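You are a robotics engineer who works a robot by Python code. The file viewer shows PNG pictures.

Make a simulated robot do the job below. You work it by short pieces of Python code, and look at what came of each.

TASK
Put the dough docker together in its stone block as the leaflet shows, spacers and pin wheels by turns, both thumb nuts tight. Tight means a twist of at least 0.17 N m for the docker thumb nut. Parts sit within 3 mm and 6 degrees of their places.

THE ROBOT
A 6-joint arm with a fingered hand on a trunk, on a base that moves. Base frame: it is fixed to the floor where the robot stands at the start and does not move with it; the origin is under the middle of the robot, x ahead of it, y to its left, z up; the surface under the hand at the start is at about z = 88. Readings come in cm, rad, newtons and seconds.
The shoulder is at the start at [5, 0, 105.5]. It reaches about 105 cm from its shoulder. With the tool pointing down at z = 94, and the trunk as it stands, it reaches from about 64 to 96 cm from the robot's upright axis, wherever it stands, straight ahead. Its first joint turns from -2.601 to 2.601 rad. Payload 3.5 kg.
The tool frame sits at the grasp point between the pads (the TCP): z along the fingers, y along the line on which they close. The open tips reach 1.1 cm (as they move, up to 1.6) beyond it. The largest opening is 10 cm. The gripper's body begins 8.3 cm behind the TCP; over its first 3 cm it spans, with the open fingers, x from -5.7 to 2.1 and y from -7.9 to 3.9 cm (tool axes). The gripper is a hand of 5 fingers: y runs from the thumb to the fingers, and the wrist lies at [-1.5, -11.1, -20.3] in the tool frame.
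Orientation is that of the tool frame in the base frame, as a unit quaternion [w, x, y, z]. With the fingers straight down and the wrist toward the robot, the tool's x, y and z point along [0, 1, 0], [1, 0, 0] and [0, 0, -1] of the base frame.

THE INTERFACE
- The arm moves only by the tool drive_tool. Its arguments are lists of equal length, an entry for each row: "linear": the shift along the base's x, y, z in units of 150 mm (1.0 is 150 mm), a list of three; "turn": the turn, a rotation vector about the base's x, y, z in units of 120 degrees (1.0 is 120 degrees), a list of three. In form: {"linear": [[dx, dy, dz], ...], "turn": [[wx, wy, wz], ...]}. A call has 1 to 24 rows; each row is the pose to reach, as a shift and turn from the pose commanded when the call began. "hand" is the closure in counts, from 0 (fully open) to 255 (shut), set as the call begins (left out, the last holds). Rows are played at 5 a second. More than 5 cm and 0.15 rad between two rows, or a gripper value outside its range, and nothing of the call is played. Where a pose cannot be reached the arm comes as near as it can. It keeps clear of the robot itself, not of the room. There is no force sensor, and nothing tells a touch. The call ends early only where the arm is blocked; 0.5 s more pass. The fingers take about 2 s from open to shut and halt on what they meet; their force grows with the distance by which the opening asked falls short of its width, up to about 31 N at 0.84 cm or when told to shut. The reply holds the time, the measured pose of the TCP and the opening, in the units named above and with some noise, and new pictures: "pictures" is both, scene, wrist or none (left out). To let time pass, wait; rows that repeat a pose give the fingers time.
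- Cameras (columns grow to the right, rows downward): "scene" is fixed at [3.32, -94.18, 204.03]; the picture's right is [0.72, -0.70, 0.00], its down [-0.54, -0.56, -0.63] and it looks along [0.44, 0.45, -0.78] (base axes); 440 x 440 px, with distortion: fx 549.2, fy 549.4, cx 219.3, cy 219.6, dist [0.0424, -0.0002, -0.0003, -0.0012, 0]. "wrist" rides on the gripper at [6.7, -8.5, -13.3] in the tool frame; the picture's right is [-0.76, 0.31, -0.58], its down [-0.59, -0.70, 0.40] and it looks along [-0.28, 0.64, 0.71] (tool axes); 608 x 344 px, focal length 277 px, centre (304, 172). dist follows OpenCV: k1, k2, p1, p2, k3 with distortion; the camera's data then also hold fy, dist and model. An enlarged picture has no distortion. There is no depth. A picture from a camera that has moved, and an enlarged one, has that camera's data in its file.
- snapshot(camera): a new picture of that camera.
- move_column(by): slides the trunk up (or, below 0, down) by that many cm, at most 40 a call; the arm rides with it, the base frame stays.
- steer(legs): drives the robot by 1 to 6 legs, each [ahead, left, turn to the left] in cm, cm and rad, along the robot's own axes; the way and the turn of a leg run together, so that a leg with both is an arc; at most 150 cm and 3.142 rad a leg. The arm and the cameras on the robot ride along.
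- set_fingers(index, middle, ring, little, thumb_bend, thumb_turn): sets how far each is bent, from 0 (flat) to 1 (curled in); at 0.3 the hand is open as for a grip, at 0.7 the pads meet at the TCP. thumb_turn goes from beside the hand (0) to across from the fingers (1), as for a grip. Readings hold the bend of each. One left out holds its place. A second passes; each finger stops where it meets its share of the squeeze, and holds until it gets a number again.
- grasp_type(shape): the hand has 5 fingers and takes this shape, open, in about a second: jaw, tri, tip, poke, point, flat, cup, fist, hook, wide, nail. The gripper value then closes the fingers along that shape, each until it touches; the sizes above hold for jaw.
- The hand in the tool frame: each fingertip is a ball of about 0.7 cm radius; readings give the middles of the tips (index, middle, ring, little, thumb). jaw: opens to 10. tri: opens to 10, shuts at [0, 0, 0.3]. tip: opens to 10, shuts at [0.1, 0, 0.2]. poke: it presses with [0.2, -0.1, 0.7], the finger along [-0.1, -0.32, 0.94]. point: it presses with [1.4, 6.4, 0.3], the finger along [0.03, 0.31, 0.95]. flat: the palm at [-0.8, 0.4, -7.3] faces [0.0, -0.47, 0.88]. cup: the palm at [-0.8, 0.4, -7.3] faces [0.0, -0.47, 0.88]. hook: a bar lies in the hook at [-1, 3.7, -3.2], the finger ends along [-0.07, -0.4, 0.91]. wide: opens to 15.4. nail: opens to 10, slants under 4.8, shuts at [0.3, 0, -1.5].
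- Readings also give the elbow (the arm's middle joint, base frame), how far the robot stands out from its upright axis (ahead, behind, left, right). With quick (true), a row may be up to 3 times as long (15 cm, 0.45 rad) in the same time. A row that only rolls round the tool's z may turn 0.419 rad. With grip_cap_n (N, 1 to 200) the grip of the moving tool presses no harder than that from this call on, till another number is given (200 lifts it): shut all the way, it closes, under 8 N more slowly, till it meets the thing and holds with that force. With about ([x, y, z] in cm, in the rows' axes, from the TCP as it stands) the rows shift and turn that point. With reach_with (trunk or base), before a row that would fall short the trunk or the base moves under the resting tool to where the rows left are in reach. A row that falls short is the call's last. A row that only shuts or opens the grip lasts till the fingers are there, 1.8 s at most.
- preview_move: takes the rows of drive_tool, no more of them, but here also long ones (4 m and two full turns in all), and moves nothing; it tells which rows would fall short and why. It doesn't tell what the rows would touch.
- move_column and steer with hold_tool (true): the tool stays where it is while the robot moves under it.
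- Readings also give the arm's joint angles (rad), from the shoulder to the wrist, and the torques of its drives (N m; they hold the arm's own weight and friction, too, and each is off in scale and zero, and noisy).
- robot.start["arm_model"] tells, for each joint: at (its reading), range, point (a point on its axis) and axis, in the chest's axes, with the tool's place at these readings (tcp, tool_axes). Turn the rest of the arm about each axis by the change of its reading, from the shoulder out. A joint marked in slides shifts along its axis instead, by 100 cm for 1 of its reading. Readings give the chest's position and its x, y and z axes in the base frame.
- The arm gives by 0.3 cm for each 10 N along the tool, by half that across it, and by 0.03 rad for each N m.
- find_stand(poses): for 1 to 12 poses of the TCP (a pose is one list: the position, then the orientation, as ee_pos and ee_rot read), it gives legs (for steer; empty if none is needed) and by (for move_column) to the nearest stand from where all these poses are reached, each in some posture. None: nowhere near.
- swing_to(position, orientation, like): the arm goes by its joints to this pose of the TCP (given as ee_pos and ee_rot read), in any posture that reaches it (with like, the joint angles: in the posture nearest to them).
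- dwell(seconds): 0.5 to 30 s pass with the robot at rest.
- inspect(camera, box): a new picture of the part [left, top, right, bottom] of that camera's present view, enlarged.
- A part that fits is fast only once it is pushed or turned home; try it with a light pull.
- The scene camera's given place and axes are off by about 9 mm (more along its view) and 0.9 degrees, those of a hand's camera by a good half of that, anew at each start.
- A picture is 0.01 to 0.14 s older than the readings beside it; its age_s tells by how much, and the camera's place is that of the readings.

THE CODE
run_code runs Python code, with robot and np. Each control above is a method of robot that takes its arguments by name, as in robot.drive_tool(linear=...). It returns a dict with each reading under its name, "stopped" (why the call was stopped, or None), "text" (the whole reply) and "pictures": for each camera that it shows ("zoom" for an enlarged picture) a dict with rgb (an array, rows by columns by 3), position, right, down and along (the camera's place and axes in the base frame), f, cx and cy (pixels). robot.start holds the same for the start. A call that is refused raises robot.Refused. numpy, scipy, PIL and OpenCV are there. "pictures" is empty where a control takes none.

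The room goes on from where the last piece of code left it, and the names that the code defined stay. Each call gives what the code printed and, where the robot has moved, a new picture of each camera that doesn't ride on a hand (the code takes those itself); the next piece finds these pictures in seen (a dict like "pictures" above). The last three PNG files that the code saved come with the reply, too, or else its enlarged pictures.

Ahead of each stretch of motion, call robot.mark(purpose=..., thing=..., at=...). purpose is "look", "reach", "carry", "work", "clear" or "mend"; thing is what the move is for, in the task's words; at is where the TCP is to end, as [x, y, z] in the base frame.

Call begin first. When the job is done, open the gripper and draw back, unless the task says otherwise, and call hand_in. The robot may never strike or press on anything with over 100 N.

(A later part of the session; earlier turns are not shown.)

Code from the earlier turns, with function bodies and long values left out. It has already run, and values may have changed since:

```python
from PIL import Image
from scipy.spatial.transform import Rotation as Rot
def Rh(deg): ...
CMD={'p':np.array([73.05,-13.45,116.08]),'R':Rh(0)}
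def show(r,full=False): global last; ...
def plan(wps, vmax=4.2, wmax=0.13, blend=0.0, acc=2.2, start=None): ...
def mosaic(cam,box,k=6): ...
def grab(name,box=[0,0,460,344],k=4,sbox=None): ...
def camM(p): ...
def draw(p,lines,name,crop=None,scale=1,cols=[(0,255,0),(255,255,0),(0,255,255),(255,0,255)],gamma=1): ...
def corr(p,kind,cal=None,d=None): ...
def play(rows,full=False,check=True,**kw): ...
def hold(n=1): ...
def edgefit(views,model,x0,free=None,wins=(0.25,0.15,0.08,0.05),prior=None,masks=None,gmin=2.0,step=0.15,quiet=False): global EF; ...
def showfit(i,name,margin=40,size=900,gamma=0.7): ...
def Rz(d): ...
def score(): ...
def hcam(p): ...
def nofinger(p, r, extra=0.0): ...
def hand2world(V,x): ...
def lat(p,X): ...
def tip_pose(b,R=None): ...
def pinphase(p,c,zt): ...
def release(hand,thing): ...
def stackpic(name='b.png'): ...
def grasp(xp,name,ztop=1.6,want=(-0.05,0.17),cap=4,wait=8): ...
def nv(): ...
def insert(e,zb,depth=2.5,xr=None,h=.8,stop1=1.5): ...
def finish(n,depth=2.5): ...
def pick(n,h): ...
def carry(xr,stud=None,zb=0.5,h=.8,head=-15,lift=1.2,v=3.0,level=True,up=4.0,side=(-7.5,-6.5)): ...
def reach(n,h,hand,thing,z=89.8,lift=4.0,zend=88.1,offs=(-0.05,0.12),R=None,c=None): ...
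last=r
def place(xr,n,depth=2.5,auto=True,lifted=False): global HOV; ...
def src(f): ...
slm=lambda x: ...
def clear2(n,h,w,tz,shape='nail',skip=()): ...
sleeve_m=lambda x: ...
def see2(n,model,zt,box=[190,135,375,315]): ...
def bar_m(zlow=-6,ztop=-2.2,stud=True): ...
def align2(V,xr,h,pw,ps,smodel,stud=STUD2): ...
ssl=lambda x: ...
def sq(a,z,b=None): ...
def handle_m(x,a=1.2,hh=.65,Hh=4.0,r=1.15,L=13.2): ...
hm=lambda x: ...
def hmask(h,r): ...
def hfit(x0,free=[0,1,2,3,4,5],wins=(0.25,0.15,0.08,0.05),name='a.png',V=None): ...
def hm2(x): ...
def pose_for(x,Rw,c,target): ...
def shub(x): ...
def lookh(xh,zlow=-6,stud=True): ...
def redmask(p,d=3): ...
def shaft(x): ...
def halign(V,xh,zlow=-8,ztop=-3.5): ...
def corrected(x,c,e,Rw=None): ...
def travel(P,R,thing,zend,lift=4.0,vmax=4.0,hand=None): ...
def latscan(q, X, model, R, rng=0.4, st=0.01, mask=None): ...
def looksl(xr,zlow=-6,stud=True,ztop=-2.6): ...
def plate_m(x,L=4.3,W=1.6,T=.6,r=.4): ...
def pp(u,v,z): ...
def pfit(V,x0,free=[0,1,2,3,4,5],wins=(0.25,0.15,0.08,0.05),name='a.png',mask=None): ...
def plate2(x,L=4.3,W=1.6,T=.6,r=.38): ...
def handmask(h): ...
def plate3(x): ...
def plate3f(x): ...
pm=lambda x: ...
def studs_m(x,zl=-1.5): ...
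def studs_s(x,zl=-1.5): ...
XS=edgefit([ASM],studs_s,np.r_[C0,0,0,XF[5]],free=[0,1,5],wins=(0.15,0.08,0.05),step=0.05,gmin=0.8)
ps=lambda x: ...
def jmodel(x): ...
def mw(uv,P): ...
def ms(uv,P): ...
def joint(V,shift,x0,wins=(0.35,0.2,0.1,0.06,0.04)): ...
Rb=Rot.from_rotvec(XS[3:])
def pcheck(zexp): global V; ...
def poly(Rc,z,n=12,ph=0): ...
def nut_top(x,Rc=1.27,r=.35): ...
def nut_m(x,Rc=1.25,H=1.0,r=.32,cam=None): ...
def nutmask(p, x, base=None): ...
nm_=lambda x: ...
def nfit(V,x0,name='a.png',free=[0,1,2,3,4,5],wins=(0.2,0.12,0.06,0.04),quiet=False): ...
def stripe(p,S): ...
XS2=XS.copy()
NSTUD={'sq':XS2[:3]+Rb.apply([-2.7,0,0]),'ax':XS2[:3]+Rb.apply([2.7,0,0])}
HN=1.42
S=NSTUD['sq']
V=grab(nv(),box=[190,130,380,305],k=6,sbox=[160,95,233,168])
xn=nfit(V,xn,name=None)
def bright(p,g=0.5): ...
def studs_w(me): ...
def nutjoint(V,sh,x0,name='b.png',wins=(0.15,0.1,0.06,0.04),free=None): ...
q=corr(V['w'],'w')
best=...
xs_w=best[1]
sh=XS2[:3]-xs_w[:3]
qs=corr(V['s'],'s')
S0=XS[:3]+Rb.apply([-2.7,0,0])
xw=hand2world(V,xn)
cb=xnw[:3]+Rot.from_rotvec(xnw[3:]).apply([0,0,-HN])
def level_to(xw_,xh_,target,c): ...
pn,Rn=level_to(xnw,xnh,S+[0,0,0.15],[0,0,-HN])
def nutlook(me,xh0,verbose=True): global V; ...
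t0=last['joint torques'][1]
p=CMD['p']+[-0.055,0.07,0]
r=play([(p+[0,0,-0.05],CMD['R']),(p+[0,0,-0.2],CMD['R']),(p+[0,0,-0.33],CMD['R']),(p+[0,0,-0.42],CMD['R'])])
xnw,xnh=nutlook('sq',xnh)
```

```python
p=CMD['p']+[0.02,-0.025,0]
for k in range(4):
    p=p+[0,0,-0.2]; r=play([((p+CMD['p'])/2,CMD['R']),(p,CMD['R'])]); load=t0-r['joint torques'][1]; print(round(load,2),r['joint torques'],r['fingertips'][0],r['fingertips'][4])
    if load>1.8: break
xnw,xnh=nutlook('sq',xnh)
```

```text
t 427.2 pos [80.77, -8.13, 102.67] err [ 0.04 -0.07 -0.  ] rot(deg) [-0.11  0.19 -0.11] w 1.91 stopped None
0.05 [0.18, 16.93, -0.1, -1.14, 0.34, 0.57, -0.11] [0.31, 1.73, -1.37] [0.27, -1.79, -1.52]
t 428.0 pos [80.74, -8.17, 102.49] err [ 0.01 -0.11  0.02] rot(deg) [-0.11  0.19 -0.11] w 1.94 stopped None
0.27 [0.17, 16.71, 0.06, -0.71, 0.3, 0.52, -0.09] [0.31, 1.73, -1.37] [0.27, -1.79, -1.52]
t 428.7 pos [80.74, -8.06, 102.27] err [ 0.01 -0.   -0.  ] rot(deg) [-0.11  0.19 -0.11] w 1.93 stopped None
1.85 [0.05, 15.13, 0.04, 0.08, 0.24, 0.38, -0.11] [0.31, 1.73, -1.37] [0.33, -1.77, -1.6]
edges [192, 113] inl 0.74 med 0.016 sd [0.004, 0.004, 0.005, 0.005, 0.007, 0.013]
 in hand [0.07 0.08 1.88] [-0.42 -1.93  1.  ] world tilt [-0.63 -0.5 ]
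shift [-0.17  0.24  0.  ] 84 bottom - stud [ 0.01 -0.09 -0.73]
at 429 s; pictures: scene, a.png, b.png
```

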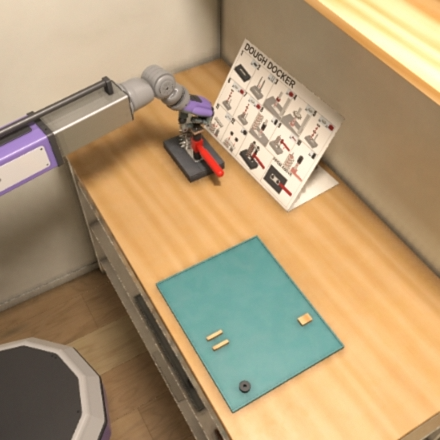

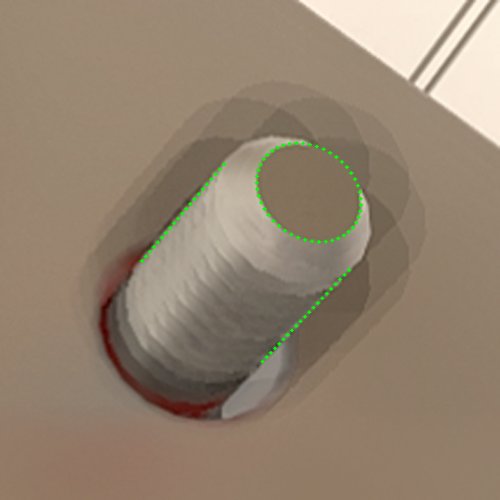

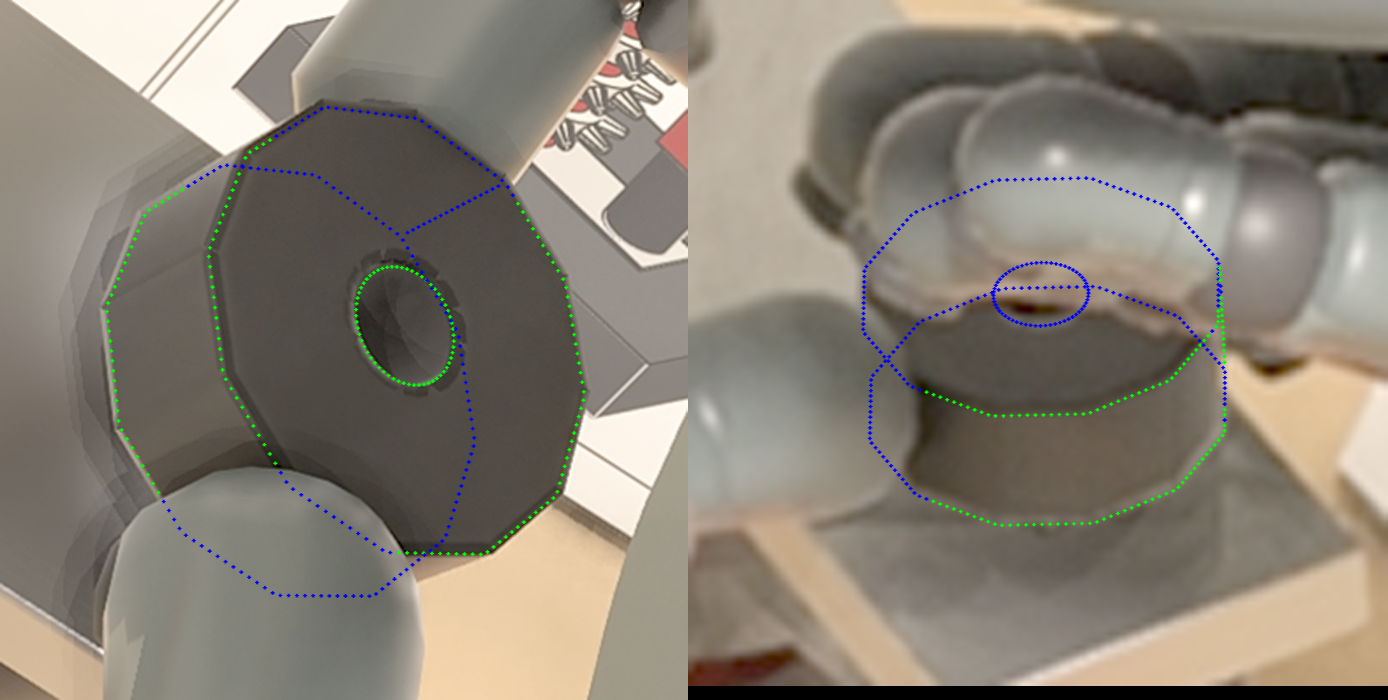

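```python
def heading(R=None): return ((CMD['R'] if R is None else R)*Rh(0).inv()).as_euler('ZYX',degrees=True)[0]
def arc(axis,dh,dz=0,step=8.3,start=None,ease=True):
    p0,R0=start or (CMD['p'],CMD['R']); n=max(1,int(np.ceil(abs(dh)/step+(1 if ease else 0))))
    if ease and n>2:
        v=np.r_[0.5,np.ones(n-2),0.5]; t=np.cumsum(v)/v.sum()
    else: t=np.arange(1,n+1)/n
    A=np.r_[axis[:2],0]; return [(A+Rz(dh*s).apply(p0-A)+[0,0,dz*s],Rz(dh*s)*R0) for s in t]
robot.mark(purpose='work',thing='thumb nut',at=[float(v) for v in CMD['p']])
AXC=CMD['p']+(CMD['R']*Rh(0).inv()).apply([-0.05,0.16,2.0]); print(AXC,S,heading())
r=play(arc(AXC,-86-heading(),dz=-0.04)); print(r['joint torques'],r['fingertips'][0],r['fingertips'][4])
V=grab(nv(),box=[190,130,380,305],k=6,sbox=[160,95,233,168]); V2=dict(V); V2['w']=bright(V['w']); x=nfit(V2,xnh,name='a.png'); draw(V['s'],[],'b.png',scale=2);
```

```text
[ 80.76  -7.9  104.28] [ 80.73  -7.91 103.54] -14.996253971591502
t 431.0 pos [80.78, -7.91, 102.21] err [ 0.17  0.01 -0.02] rot(deg) [-0.13 -0.02  0.01] w 1.93 stopped None
[0.44, 16.5, -0.75, -0.49, -0.3, -0.28, -0.05] [0.31, 1.73, -1.37] [0.18, -1.82, -1.52]
edges [156] inl 0.96 med 0.005 sd [0.016, 0.012, 0.023, 0.006, 0.008, 0.012]
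nut in hand [-0.06  0.15  2.03] rot [-0.89 -1.78  3.55]
at 431 s; pictures: scene, a.png, b.png
```

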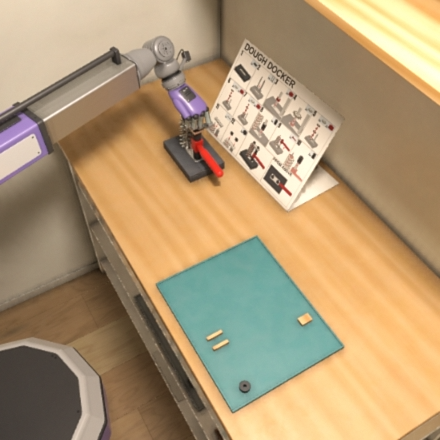

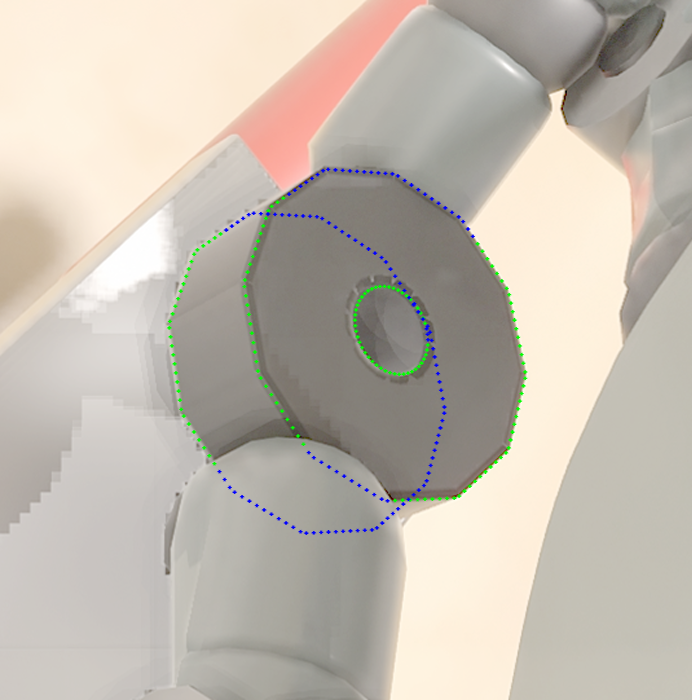

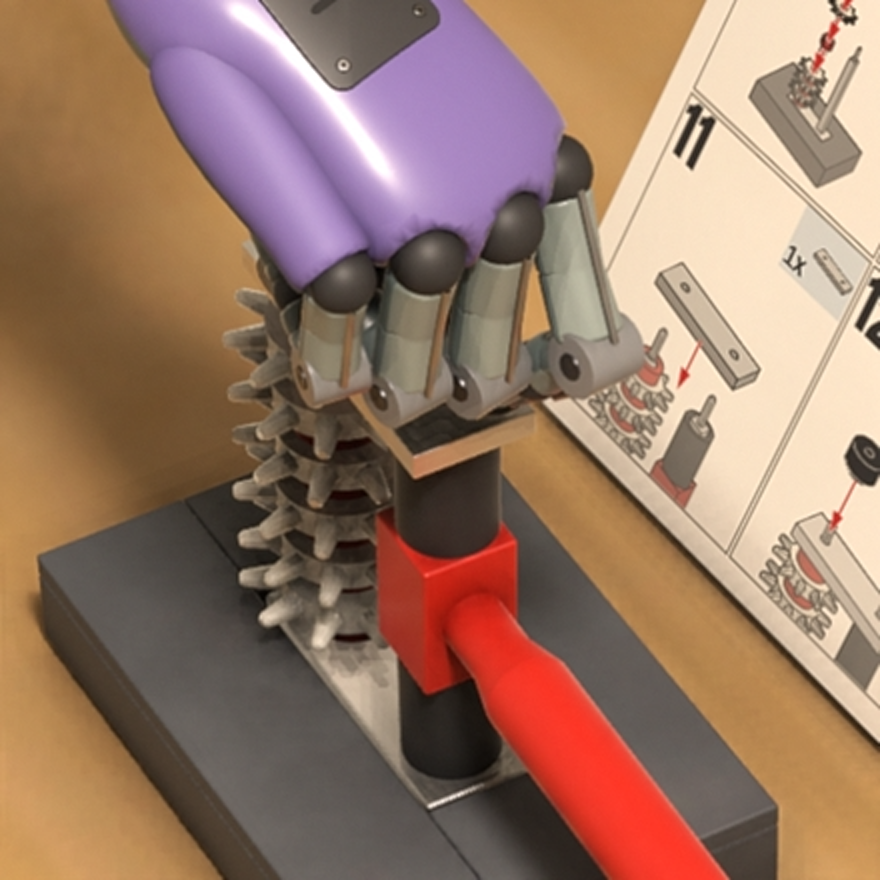

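```python
r=play(hold(1),hand=166,check=False); print(r['fingertips'][0],r['fingertips'][4],r['joint torques'])
V=grab(nv(),box=[190,130,380,305],k=6); V2=dict(V); V2['w']=bright(V['w']); x=nfit(V2,x,name='b.png')
ZN=CMD['p'][2]+x[2]; print('nut top',ZN)
h0=heading(); rows=[]; n=11
for k in range(1,n+1):
    s=k/n; s=s*s*(3-2*s)*0.5+0.5*s; z=CMD['p'][2]+(ZN+1.6-CMD['p'][2])*min(1,k/4)
    rows.append((np.r_[CMD['p'][:2]+(AXC[:2]-CMD['p'][:2])*min(1,k/4),z],Rh(h0+(67.5-h0)*s)))
print([round(float((rows[i][1]*(rows[i-1][1] if i else CMD['R']).inv()).magnitude()),2) for i in range(n)])
try: r=play(rows)
except robot.Refused as e: print('refused',e)
```

```text
t 432.6 pos [80.9, -7.96, 102.14] err [ 0.29 -0.04 -0.09] rot(deg) [-0.02  0.1   0.13] w 3.46 stopped None
[0.15, 2.52, -1.44] [0.23, -2.45, -1.47] [-0.05, 18.44, 0.23, -0.97, -0.4, -0.13, -0.12]
edges [206] inl 0.93 med 0.01 sd [0.016, 0.012, 0.022, 0.004, 0.005, 0.01]
nut in hand [-0.16  0.13  2.22] rot [-0.09 -1.41  3.85]
nut top 104.45438852841566
[0.15, 0.21, 0.25, 0.28, 0.3, 0.3, 0.3, 0.28, 0.25, 0.21, 0.15]
refused row 1 steps farther than a row can; nothing moved
at 433 s; pictures: scene, b.png
```

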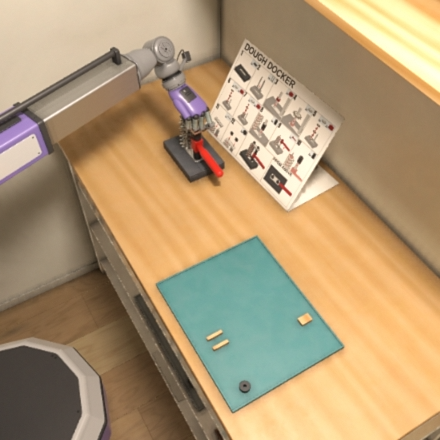

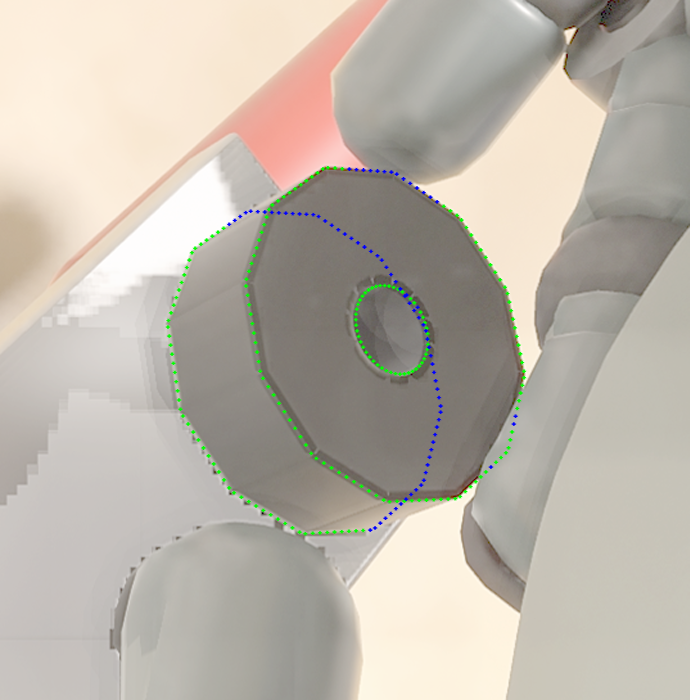

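```python
def roll(h1,step=20.0,start=None,e0=True,e1=True):
    p0,R0=start or (CMD['p'],CMD['R']); dh=h1-heading(R0); n=max(1,int(np.ceil(abs(dh)/step+0.5*(e0+e1))))
    v=np.ones(n)
    if n>2:
        if e0: v[0]=.5
        if e1: v[-1]=.5
    t=np.cumsum(v)/v.sum(); return [(p0.copy(),R0*Rot.from_rotvec([0,0,-np.radians(dh*s)])) for s in t]
ZN=104.38; h0=heading(); pa=np.r_[AXC[:2],ZN+1.6]
rows=[(CMD['p']+(pa-CMD['p'])*s,Rh(h0+a)) for s,a in((.2,4),(.5,11),(.8,19),(1,27))]
rows+=roll(67.5,start=rows[-1],e0=True)
r=play(rows); r=robot.grasp_type(shape='tri'); show(r)
V=grab(nv(),box=[190,130,380,305],k=6); V2=dict(V); V2['w']=bright(V['w']); x=nfit(V2,np.r_[0,0,-1.6,0,0,0],name='a.png',free=[0,1,2,5],wins=(0.3,0.2,0.12,0.06,0.04)); stackpic();
```

```text
t 435.5 pos [80.94, -8.02, 105.98] err [ 0.18 -0.12  0.  ] rot(deg) [-0.16 -0.2  -0.57] w 3.47 stopped None
t 436.4 pos [80.94, -8.0, 105.96] err [ 0.18 -0.1  -0.02] rot(deg) [ 0.    0.   -0.82] w 9.58 stopped None
edges [226] inl 1.0 med 0.004 sd [0.009, 0.007, 0.016, 0.007]
nut in hand [-0.12  0.04 -1.44] rot [0.   0.   1.51]
at 436 s; pictures: scene, a.png, b.png
```

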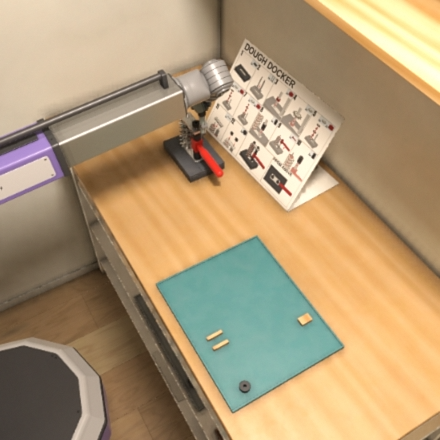

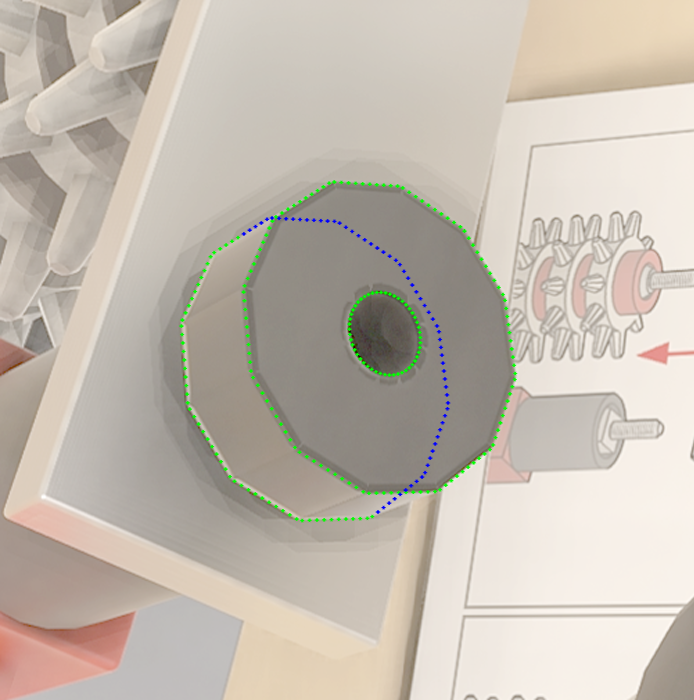

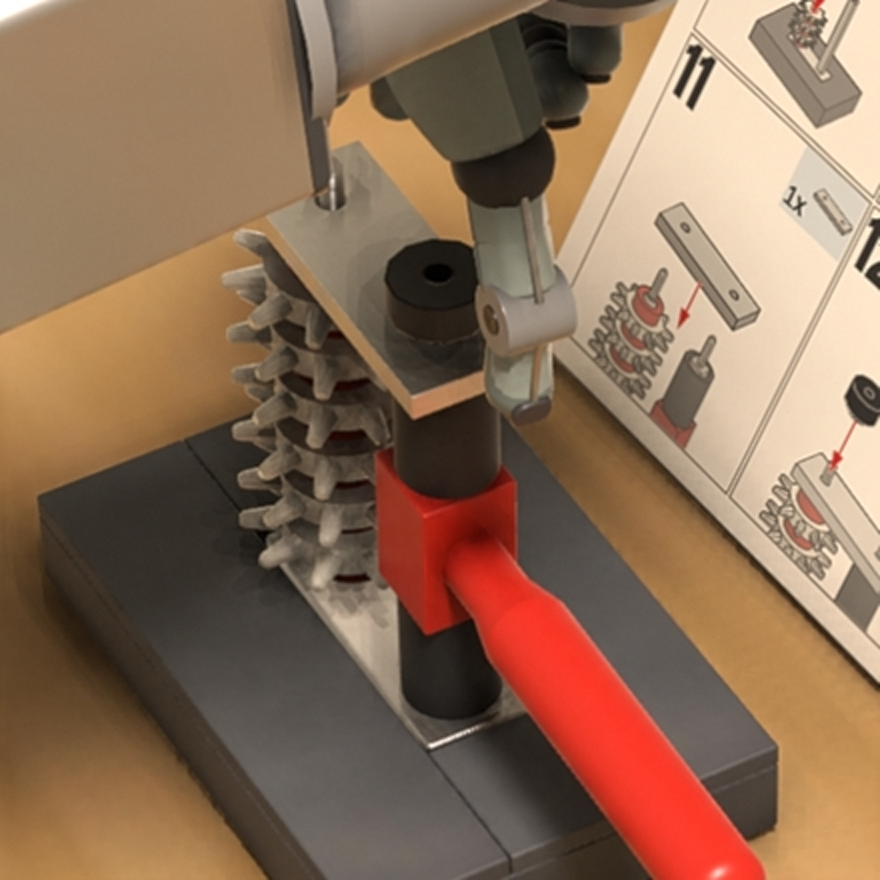

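```python
def nutheight(p,me,z0,ph0=None,show_=False,mask=None):
    S=NSTUD[me]; q=bright(p); best=None; ns,ds=lat(q,S)
    for ph in((0,10,20) if ph0 is None else (ph0,)):
        x0=np.r_[S[:2],z0,0,0,np.radians(ph)]
        x=edgefit([q],nm_,x0,free=[0,1,2,5],prior=lambda y:np.array([((y[:3]-S)@ds)/0.01]*12),wins=(0.25,0.12,0.06,0.04),step=0.05,gmin=0.8,masks=[nutmask(q,x0,mask)],quiet=True); s=score()
        if best is None or s>best[0]: best=(s,x,showfit(0,None,size=500,margin=25,gamma=1))
    s,x,im=best; print('nut top - stud top %.3f lateral %.3f phase %.1f score %d'%(x[2]-S[2],(x[:3]-S)@ns,np.degrees(x[5])%30,s)); Image.fromarray(im).save('c.png'); return x
xs1=nutheight(corr(mosaic('scene',[160,100,233,173]),'s'),'sq',104.3)
Q=CMD['R']*Rh(0).inv(); p=CMD['p']+Q.apply([x[0]+0.03,x[1]-0.0,0])*0.7+[0,0,-1.6]; t0=last['joint torques'][1]
rows=[(CMD['p']+(p-CMD['p'])*s,CMD['R']) for s in(.05,.15,.3,.45,.6,.75,.9,1)]
r=play(rows,hand=170); print(r['fingertips'],r['joint torques'])
r=play(hold(1),hand=255,grip_cap_n=8,check=False); print(r['fingertips'],r['joint torques'])
V=grab(nv(),box=[200,130,380,305],k=6); V2=dict(V); V2['w']=bright(V['w']); x=nfit(V2,np.r_[0,0,0.15,0,0,x[5]],name='a.png',free=[0,1,2,5])
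```

```text
nut top - stud top 0.685 lateral -0.052 phase 10.6 score 87
t 439.9 pos [80.74, -8.05, 104.39] err [ 0.03 -0.1   0.01] rot(deg) [ 0.    0.   -0.68] w 3.35 stopped None
[[0.9, 2.36, 0.42], [-0.88, 2.28, 0.4], [-2.37, -1.73, -3.97], [-3.3, -1.52, -4.88], [0.05, -2.46, 0.36]] [-0.11, 18.33, 0.06, -0.53, 1.32, -0.09, -0.1]
t 441.5 pos [80.76, -8.03, 104.4] err [ 0.05 -0.08  0.02] rot(deg) [ 0.    0.   -0.68] w 1.92 stopped None
[[0.87, 1.46, 0.32], [-0.88, 1.55, 0.42], [-2.42, -1.75, -4.64], [-3.3, -1.69, -5.54], [0.06, -1.7, 0.16]] [0.44, 19.45, -0.5, -0.5, 1.1, -0.26, -0.01]
edges [156] inl 0.99 med 0.006 sd [0.013, 0.01, 0.021, 0.012]
nut in hand [-0.1  -0.08  0.1 ] rot [0.   0.   1.16]
at 441 s; pictures: scene, c.png, a.png
```

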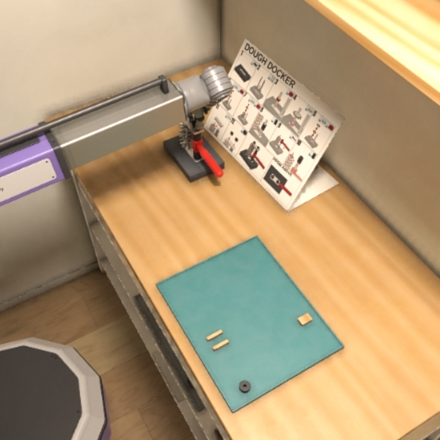

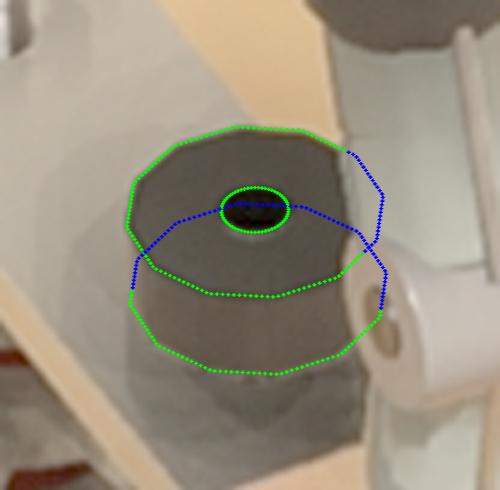

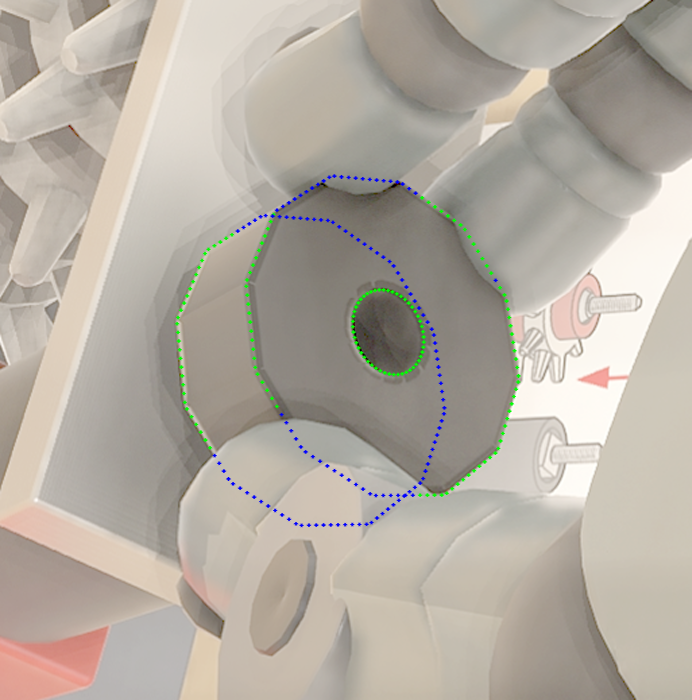

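```python
rows=[(CMD['p']+[0,0,-0.1],Rh(heading()-6))]; rows+=roll(-125,step=17,start=rows[-1],e0=False)
r=play(rows); print(r['fingertips'],r['joint torques'])
V=grab(nv(),box=[200,130,380,305],k=6); V2=dict(V); V2['w']=bright(V['w']); x2=nfit(V2,x,name='a.png',free=[0,1,2,5]); stackpic();
```

```text
Traceback (most recent call last):
  File "code189", line 2, in <module>
    r=play(rows); print(r['fingertips'],r['joint torques'])
  File "code15", line 7, in play
    if 'fall short' in t: raise RuntimeError(t)
                          ^^^^^^^^^^^^^^^^^^^^^
RuntimeError: would fall short: row 12, 13 (row 12: the arm would meet the robot's body; short by 0.0 cm and 2.967 rad; another posture of the arm reaches the last pose; with reach_with the robot looks for a place from which the rows are in reach)
fingertips at the last pose, as now bent (base frame): [[80.6, -9.7, 103.9], [79.1, -8.8, 103.9], [79.9, -5.1, 108.9], [79.2, -4.8, 109.9], [81.8, -6.6, 104.1]]
at 441 s; pictures: scene
```

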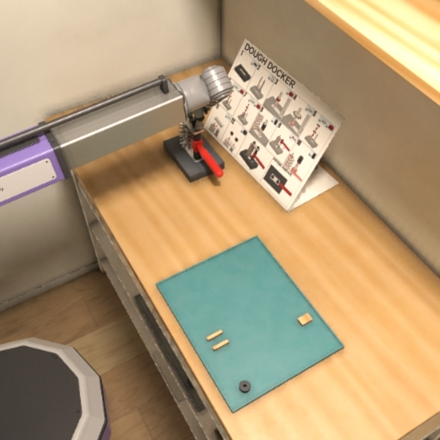

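```python
def spin(h1,step=17,dp=(0,0,0),check=True,**kw):
    # level hand: roll to heading h1; a shift dp rides on the first, slow row
    h0=heading(); dh=h1-h0; sg=np.sign(dh); first=min(abs(dh),7.5); rest=abs(dh)-first; A=[first]
    if rest>1e-6:
        n=int(np.ceil(rest/step+0.5)); v=np.ones(n)
        if n>1: v[-1]=.5
        A+=list(first+rest*np.cumsum(v)/v.sum())
    a=dict(linear=[(np.array(dp,float)/15).tolist()]*len(A),turn=[[0,0,float(sg*t/120)] for t in A])
    if check:
        t=robot.preview_move(**a)['text']
        if 'fall short' in t: raise RuntimeError(t)
    r=robot.drive_tool(**a,**kw); CMD['p']=CMD['p']+np.array(dp,float); CMD['R']=Rz(dh)*CMD['R']; show(r)
    if r['stopped'] or 'out of reach' in r['text']: print(r['text']); raise RuntimeError('stopped')
    return r
r=spin(-125,dp=(0,0,-0.1)); print(r['fingertips'],r['joint torques'])
V=grab(nv(),box=[200,130,380,305],k=6); V2=dict(V); V2['w']=bright(V['w']); x2=nfit(V2,x,name='a.png',free=[0,1,2,5]); stackpic();
```

```text
t 444.6 pos [80.71, -8.03, 104.37] err [-0.   -0.08  0.09] rot(deg) [-0.18 -0.18 -0.75] w 1.68 stopped None
[[0.88, 1.38, 0.45], [-0.85, 1.52, 0.37], [-2.28, -1.95, -5.56], [-3.12, -1.73, -6.37], [0.04, -1.81, 0.24]] [0.06, 18.42, -0.3, -0.54, -0.24, -0.76, -0.15]
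edges [153] inl 0.95 med 0.01 sd [0.016, 0.013, 0.026, 0.014]
nut in hand [-0.09 -0.15 -0.02] rot [0.   0.   3.65]
at 445 s; pictures: scene, a.png, b.png
```

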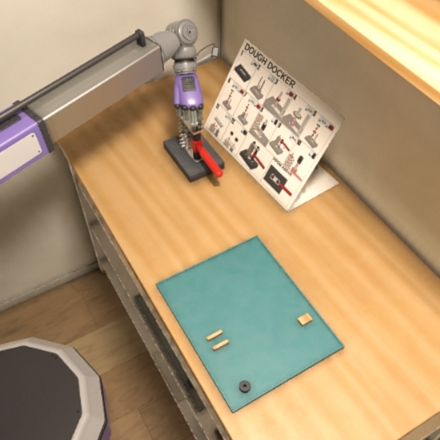

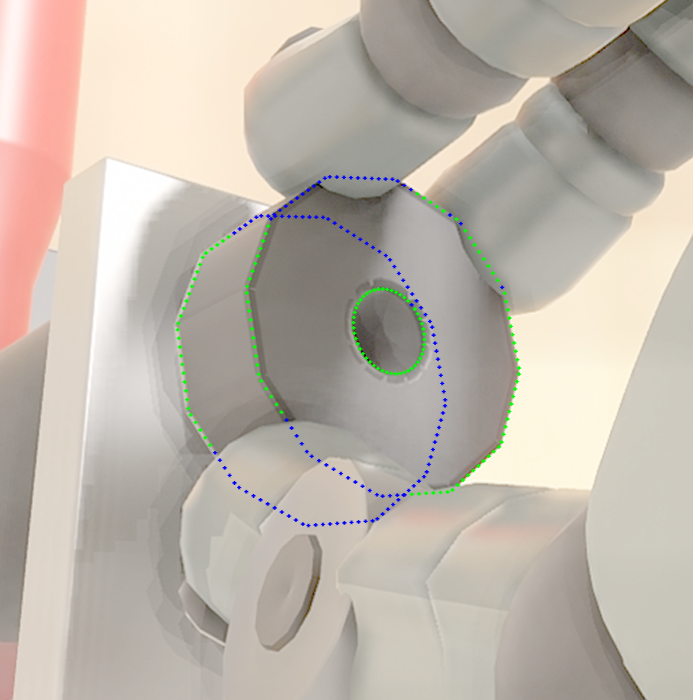

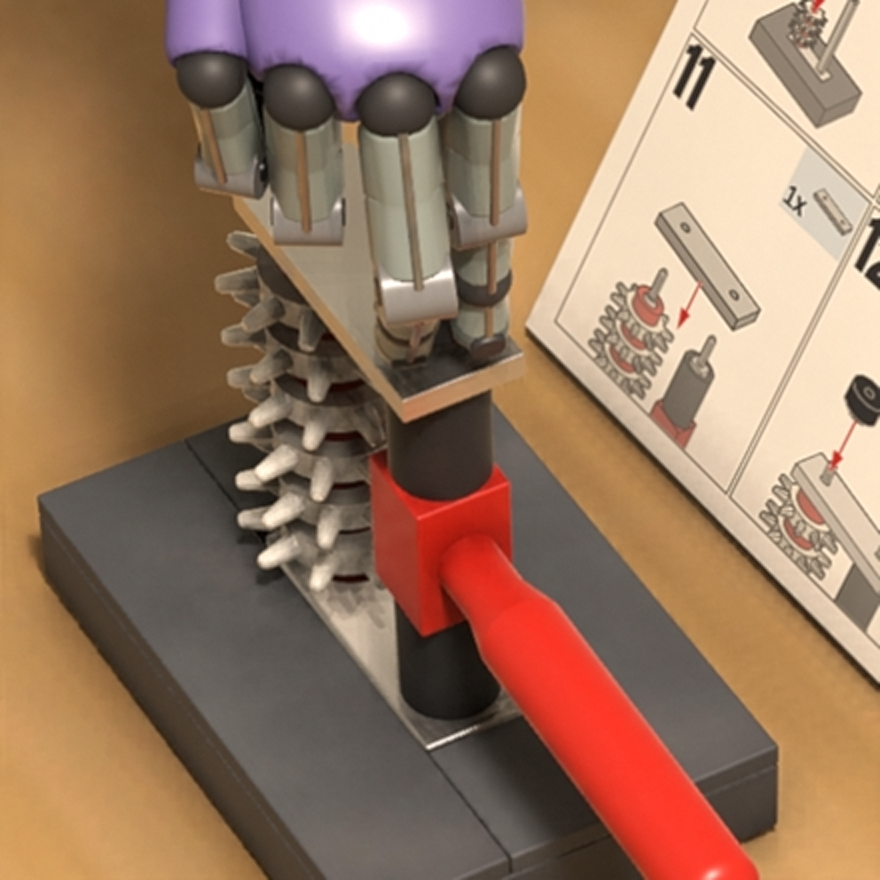

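```python
def nview(x0,name='a.png',box=[200,130,380,305]):
    global V
    V=grab(nv(),box=box,k=6); V2=dict(V); V2['w']=bright(V['w']); best=None
    for ph in(0,10,-10):
        x=nfit(V2,x0+[0,0,0,0,0,np.radians(ph)],name=None,free=[0,1,2,5],quiet=True); s=score()
        if best is None or s>best[0]: best=(s,x,showfit(0,None,size=600,margin=130,gamma=0.9))
    s,x,im=best; Image.fromarray(im).save(name); x[5]=np.radians((np.degrees(x[5])+15)%30-15); print('nut in hand',x[:3],'phase %.1f'%np.degrees(x[5]),s); return x
def at_z(x,z):
    c=hcam(V['w'])['position']; return c+(x[:3]-c)*(z-c[2])/(x[2]-c[2])
r=play(hold(1),hand=172,check=False); print(r['fingertips'],r['joint torques'])
xa=nview(x2); print(at_z(xa,-0.05), CMD['p']+Rz(heading()).apply(at_z(xa,-0.05))); stackpic();
```

```text
t 446.2 pos [80.83, -8.05, 104.34] err [ 0.12 -0.1   0.06] rot(deg) [-0.18  0.18 -0.75] w 3.38 stopped None
[[0.96, 2.42, 0.37], [-0.91, 2.3, 0.38], [-2.29, -1.6, -4.1], [-3.25, -1.61, -4.95], [0.08, -2.49, 0.13]] [-0.06, 19.93, -0.53, 0.03, -0.25, -0.61, -0.08]
nut in hand [-0.27  0.1   0.15] phase 4.4 139
[-0.14  0.01 -0.05] [ 80.8   -7.84 104.23]
at 446 s; pictures: scene, a.png, b.png
```

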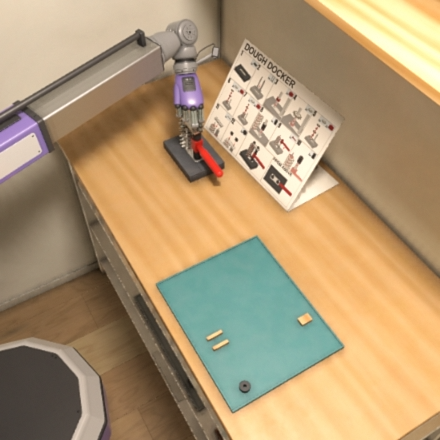

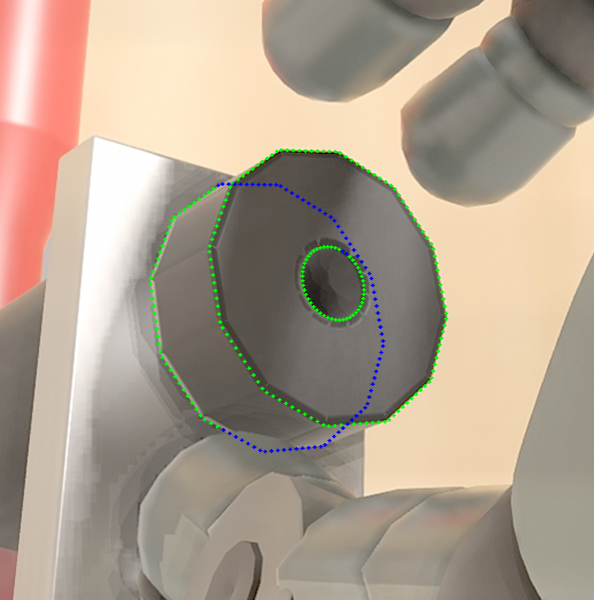

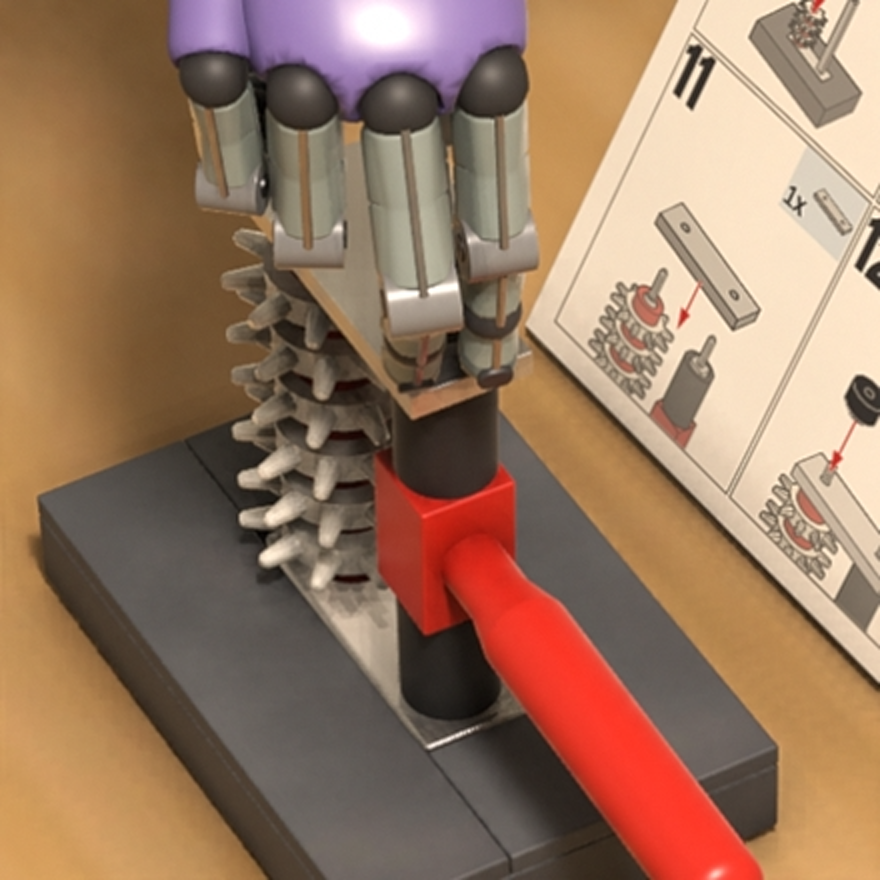

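```python
r=spin(70,step=23,dp=(0.10,0.015,-0.12)); print(r['fingertips'],r['joint torques'])
xb=nview(np.r_[-0.1,0,0.15,0,0,np.radians(4.4-195+180)]); print(at_z(xb,0.05))
p=stackpic(); xs2=nutheight(corr(p,'s'),'sq',104.15)
```

```text
t 448.6 pos [80.95, -7.92, 104.07] err [ 0.14  0.02 -0.09] rot(deg) [-0.23 -0.66 -0.62] w 3.38 stopped None
[[0.96, 2.42, 0.37], [-0.91, 2.3, 0.38], [-2.29, -1.6, -4.1], [-3.24, -1.61, -4.92], [0.08, -2.49, 0.13]] [-0.02, 18.29, 0.08, -1.02, 1.4, -0.24, -0.1]
nut in hand [-0.19  0.1   0.32] phase -11.5 176
[-0.01 -0.03  0.05]
nut top - stud top 0.624 lateral -0.041 phase 28.8 score 65
at 449 s; pictures: scene, a.png, b.png, c.png
```

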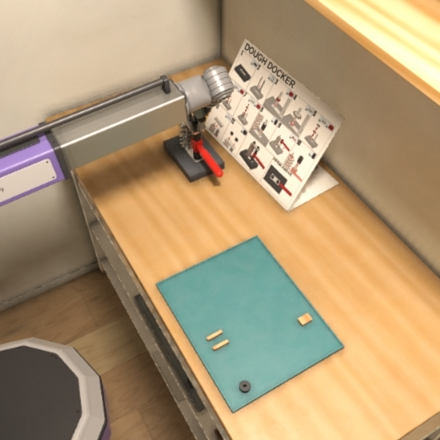

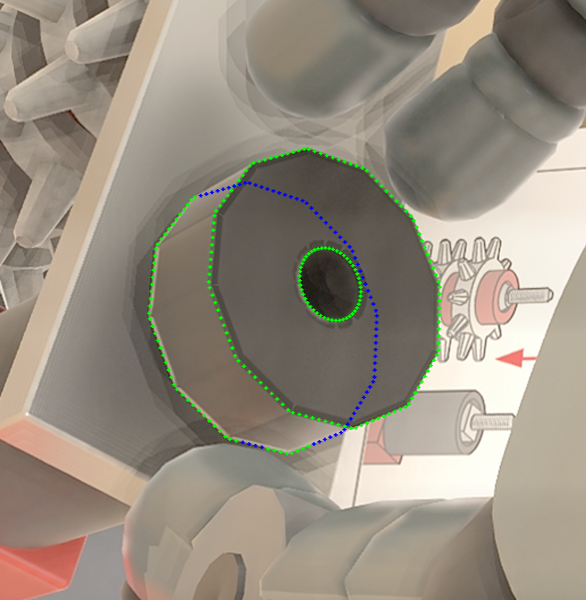

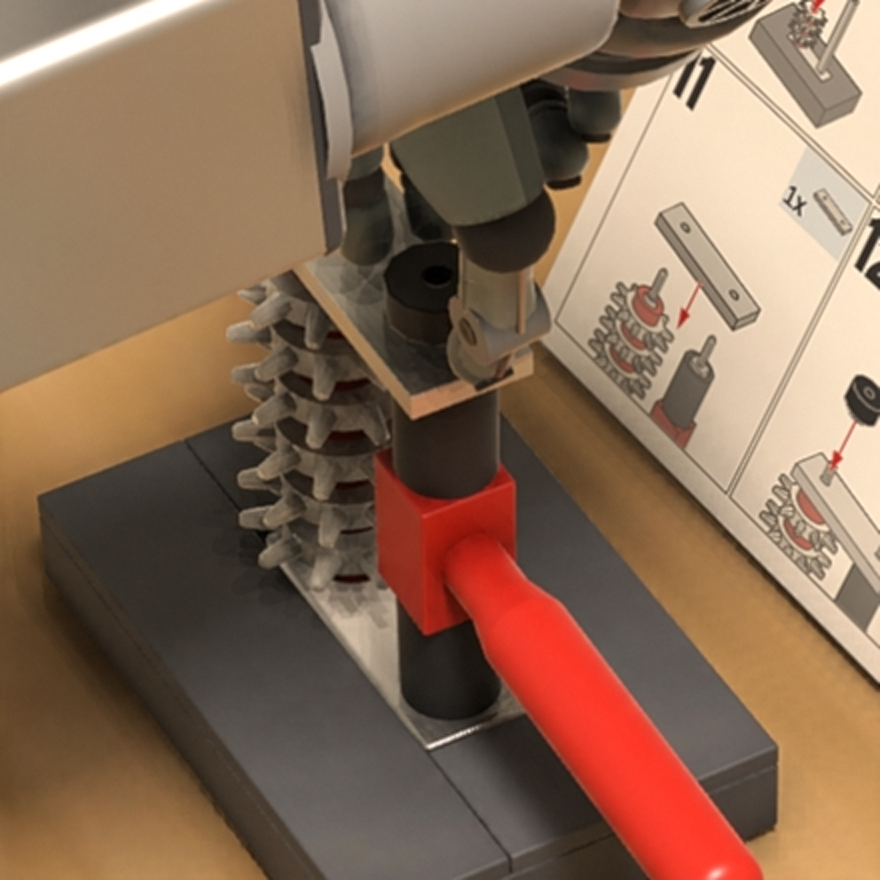

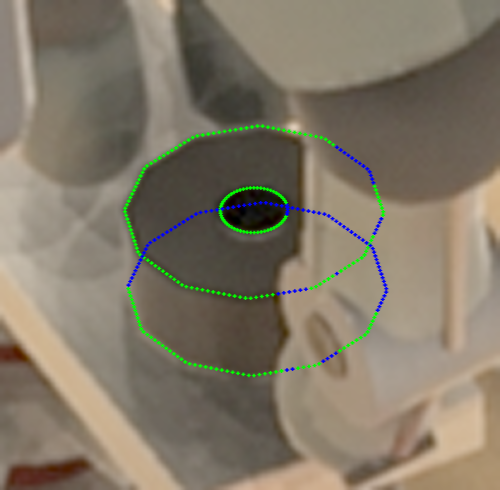

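```python
LOG=[]
def stroke(me,xb,h1=-125,h0=70,cap=8,dz=-0.05,back=True,ztop=None):
    r=play(hold(1),hand=255,grip_cap_n=cap,check=False); tq0=r['joint torques']
    r=spin(h1,dp=(0,0,dz)); tq=r['joint torques']; print(r['fingertips'][:2],r['fingertips'][4],tq0,tq)
    x=nview(xb,name='a.png'); slip=(np.degrees(x[5]-xb[5])+15)%30-15; print('slip mod 30: %.1f'%slip); LOG.append((me,tq0,tq,r['fingertips'],slip))
    if not back: return x,None
    r=play(hold(1),hand=172,check=False); r=spin(h0,step=23)
    xb=nview(np.r_[-0.15,0.08,0.28,0,0,np.radians((np.degrees(x[5])-(h0-h1)+15)%30-15)],name='b.png'); print(at_z(xb,0.05))
    xs=nutheight(corr(mosaic('scene',[160,100,233,173]),'s'),me,CMD['p'][2],ph0=(np.degrees(xb[5])+h0)%30); return xb,xs
for k in range(3):
    xb,xs=stroke('sq',xb)
```

```text
t 450.2 pos [80.93, -7.88, 104.07] err [ 0.12  0.06 -0.09] rot(deg) [ 0.07 -0.25 -0.98] w 1.7 stopped None
t 453.2 pos [80.84, -8.04, 104.13] err [ 0.03 -0.1   0.02] rot(deg) [ 0.04 -0.25 -0.53] w 1.65 stopped None
[[0.89, 1.36, 0.42], [-0.93, 1.38, 0.38]] [-0.01, -1.8, 0.28] [0.95, 18.98, -0.23, -0.16, 1.06, -0.14, -0.09] [-0.53, 20.53, -0.17, -0.22, -0.03, -0.58, -0.14]
nut in hand [-0.2   0.02  0.28] phase -2.8 97
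slip mod 30: 8.7
t 454.9 pos [80.87, -8.0, 104.14] err [ 0.06 -0.06  0.03] rot(deg) [ 0.51  0.08 -0.53] w 3.38 stopped None
t 457.6 pos [80.88, -8.07, 104.11] err [ 0.07 -0.13  0.  ] rot(deg) [-0.15 -0.21 -0.62] w 3.4 stopped None
nut in hand [-0.1   0.06  0.3 ] phase 11.3 164
[ 0.07 -0.06  0.05]
nut top - stud top 0.585 lateral -0.030 phase 19.9 score 74
t 459.1 pos [81.0, -8.03, 104.1] err [ 0.19 -0.09 -0.01] rot(deg) [-0.13 -0.09 -0.73] w 1.86 stopped None
t 462.2 pos [80.96, -8.04, 104.11] err [ 0.15 -0.1   0.05] rot(deg) [ 0.14  0.07 -0.64] w 1.71 stopped None
[[0.89, 1.42, 0.32], [-0.93, 1.47, 0.33]] [0.02, -1.74, 0.2] [0.8, 18.85, 0.01, -0.14, 1.09, -0.17, -0.13] [0.99, 19.37, -0.51, -1.13, -0.42, -0.6, -0.01]
nut in hand [-0.17  0.06  0.26] phase -9.7 96
slip mod 30: 9.0
t 463.9 pos [81.0, -8.06, 104.1] err [ 0.19 -0.12  0.04] rot(deg) [ 0.07  0.22 -0.75] w 3.12 stopped None
t 466.6 pos [81.0, -8.04, 104.11] err [ 0.19 -0.1   0.05] rot(deg) [-0.49 -0.15 -0.62] w 3.12 stopped None
nut in hand [-0.14  0.09  0.27] phase 6.1 155
[ 0.01 -0.02  0.05]
nut top - stud top 0.492 lateral -0.021 phase 13.0 score 59
t 467.8 pos [81.01, -8.01, 104.09] err [ 0.2  -0.07  0.03] rot(deg) [-0.36 -0.05 -0.62] w 1.81 stopped None
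t 470.8 pos [81.04, -8.0, 104.06] err [ 0.23 -0.06  0.05] rot(deg) [ 0.07 -0.14 -0.64] w 1.81 stopped None
[[0.82, 1.43, 0.44], [-0.94, 1.47, 0.31]] [-0.09, -1.84, 0.36] [-0.04, 19.07, -0.57, -0.17, 1.26, -0.06, -0.11] [0.05, 19.63, -0.67, -0.01, -0.14, -0.53, -0.08]
nut in hand [-0.13  0.04  0.24] phase 9.0 97
slip mod 30: 2.9
t 472.6 pos [80.99, -7.9, 104.01] err [0.18 0.04 0.  ] rot(deg) [ 0.18  0.18 -0.53] w 3.04 stopped None
t 475.0 pos [80.89, -8.13, 104.01] err [ 0.08 -0.19  0.  ] rot(deg) [-0.38 -0.17 -0.51] w 3.04 stopped None
nut in hand [-0.05  0.07  0.32] phase -7.1 167
[ 0.13 -0.07  0.05]
nut top - stud top 0.470 lateral -0.027 phase 1.1 score 64
at 475 s; pictures: scene, a.png, b.png, c.png
```

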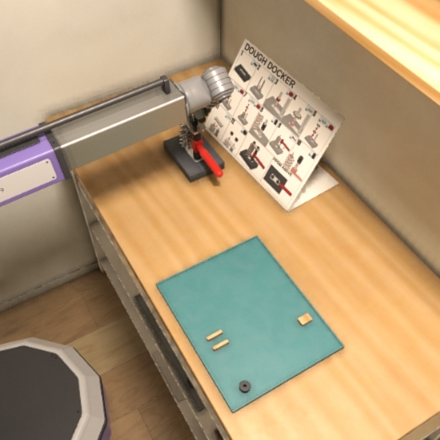

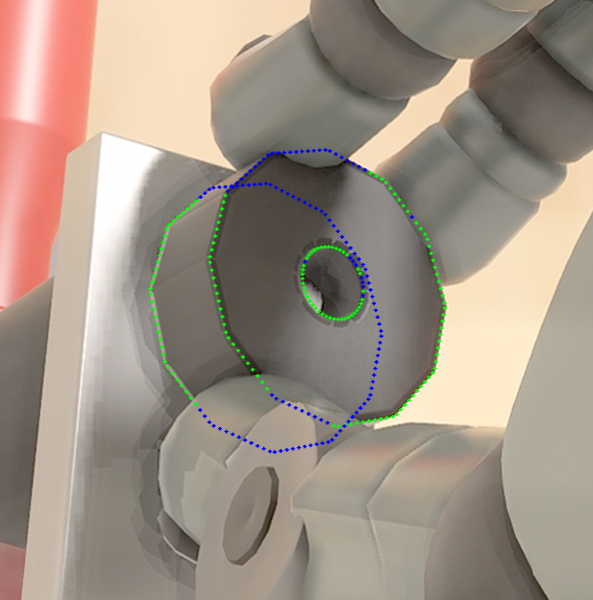

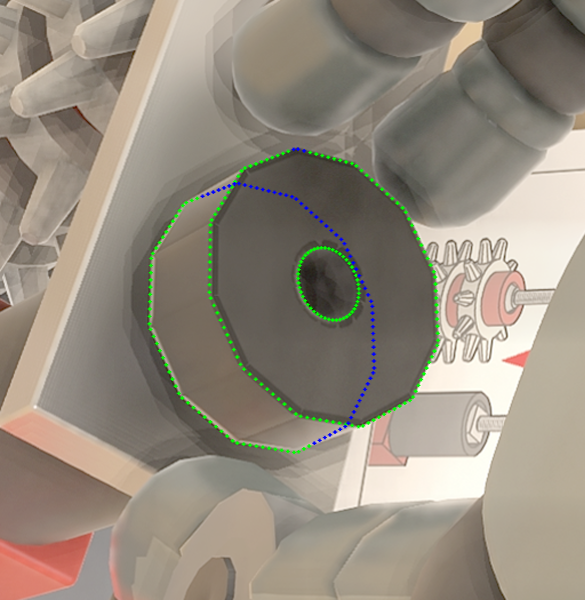

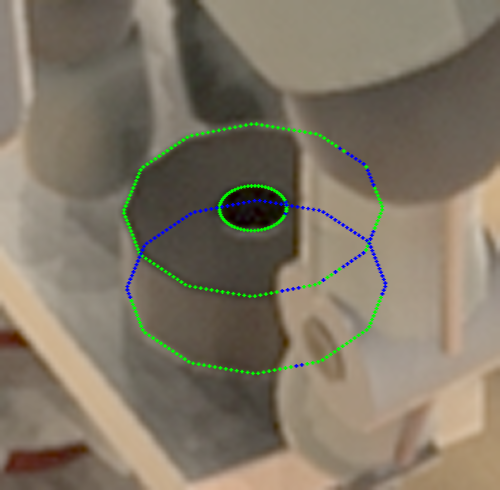

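```python
for k in range(2):
    xb,xs=stroke('sq',xb)
    f=LOG[-1][3]
    if abs(f[4][0])>0.25 or abs(f[0][0]-0.88)>0.25: break
```

```text
t 477.0 pos [80.81, -7.98, 103.96] err [-0.   -0.04 -0.05] rot(deg) [-0.34  0.06 -0.73] w 1.84 stopped None
t 480.7 pos [80.83, -7.91, 103.95] err [ 0.02  0.03 -0.01] rot(deg) [ 0.25  0.04 -0.75] w 1.74 stopped None
[[0.88, 1.56, 0.35], [-0.9, 1.48, 0.43]] [-0.08, -1.66, 0.28] [-0.77, 19.86, -0.09, -0.15, 1.61, -0.14, -0.04] [0.54, 21.88, -0.15, -0.17, -0.62, -0.68, -0.06]
nut in hand [-0.04 -0.08  0.13] phase -2.3 89
slip mod 30: 4.8
t 482.5 pos [80.86, -7.93, 103.98] err [0.05 0.01 0.02] rot(deg) [ 0.25  0.04 -0.75] w 3.12 stopped None
t 485.5 pos [80.93, -8.12, 103.91] err [ 0.12 -0.18 -0.05] rot(deg) [-0.15 -0.21 -0.73] w 3.12 stopped None
nut in hand [-0.11  0.13  0.26] phase 13.4 166
[0.03 0.03 0.05]
nut top - stud top 0.418 lateral -0.028 phase 23.6 score 93
Traceback (most recent call last):
  File "code194", line 3, in <module>
    f=LOG[-1][3]
      ~~~~~~~^^^
IndexError: tuple index out of range
at 486 s; pictures: scene, a.png, b.png, c.png
```

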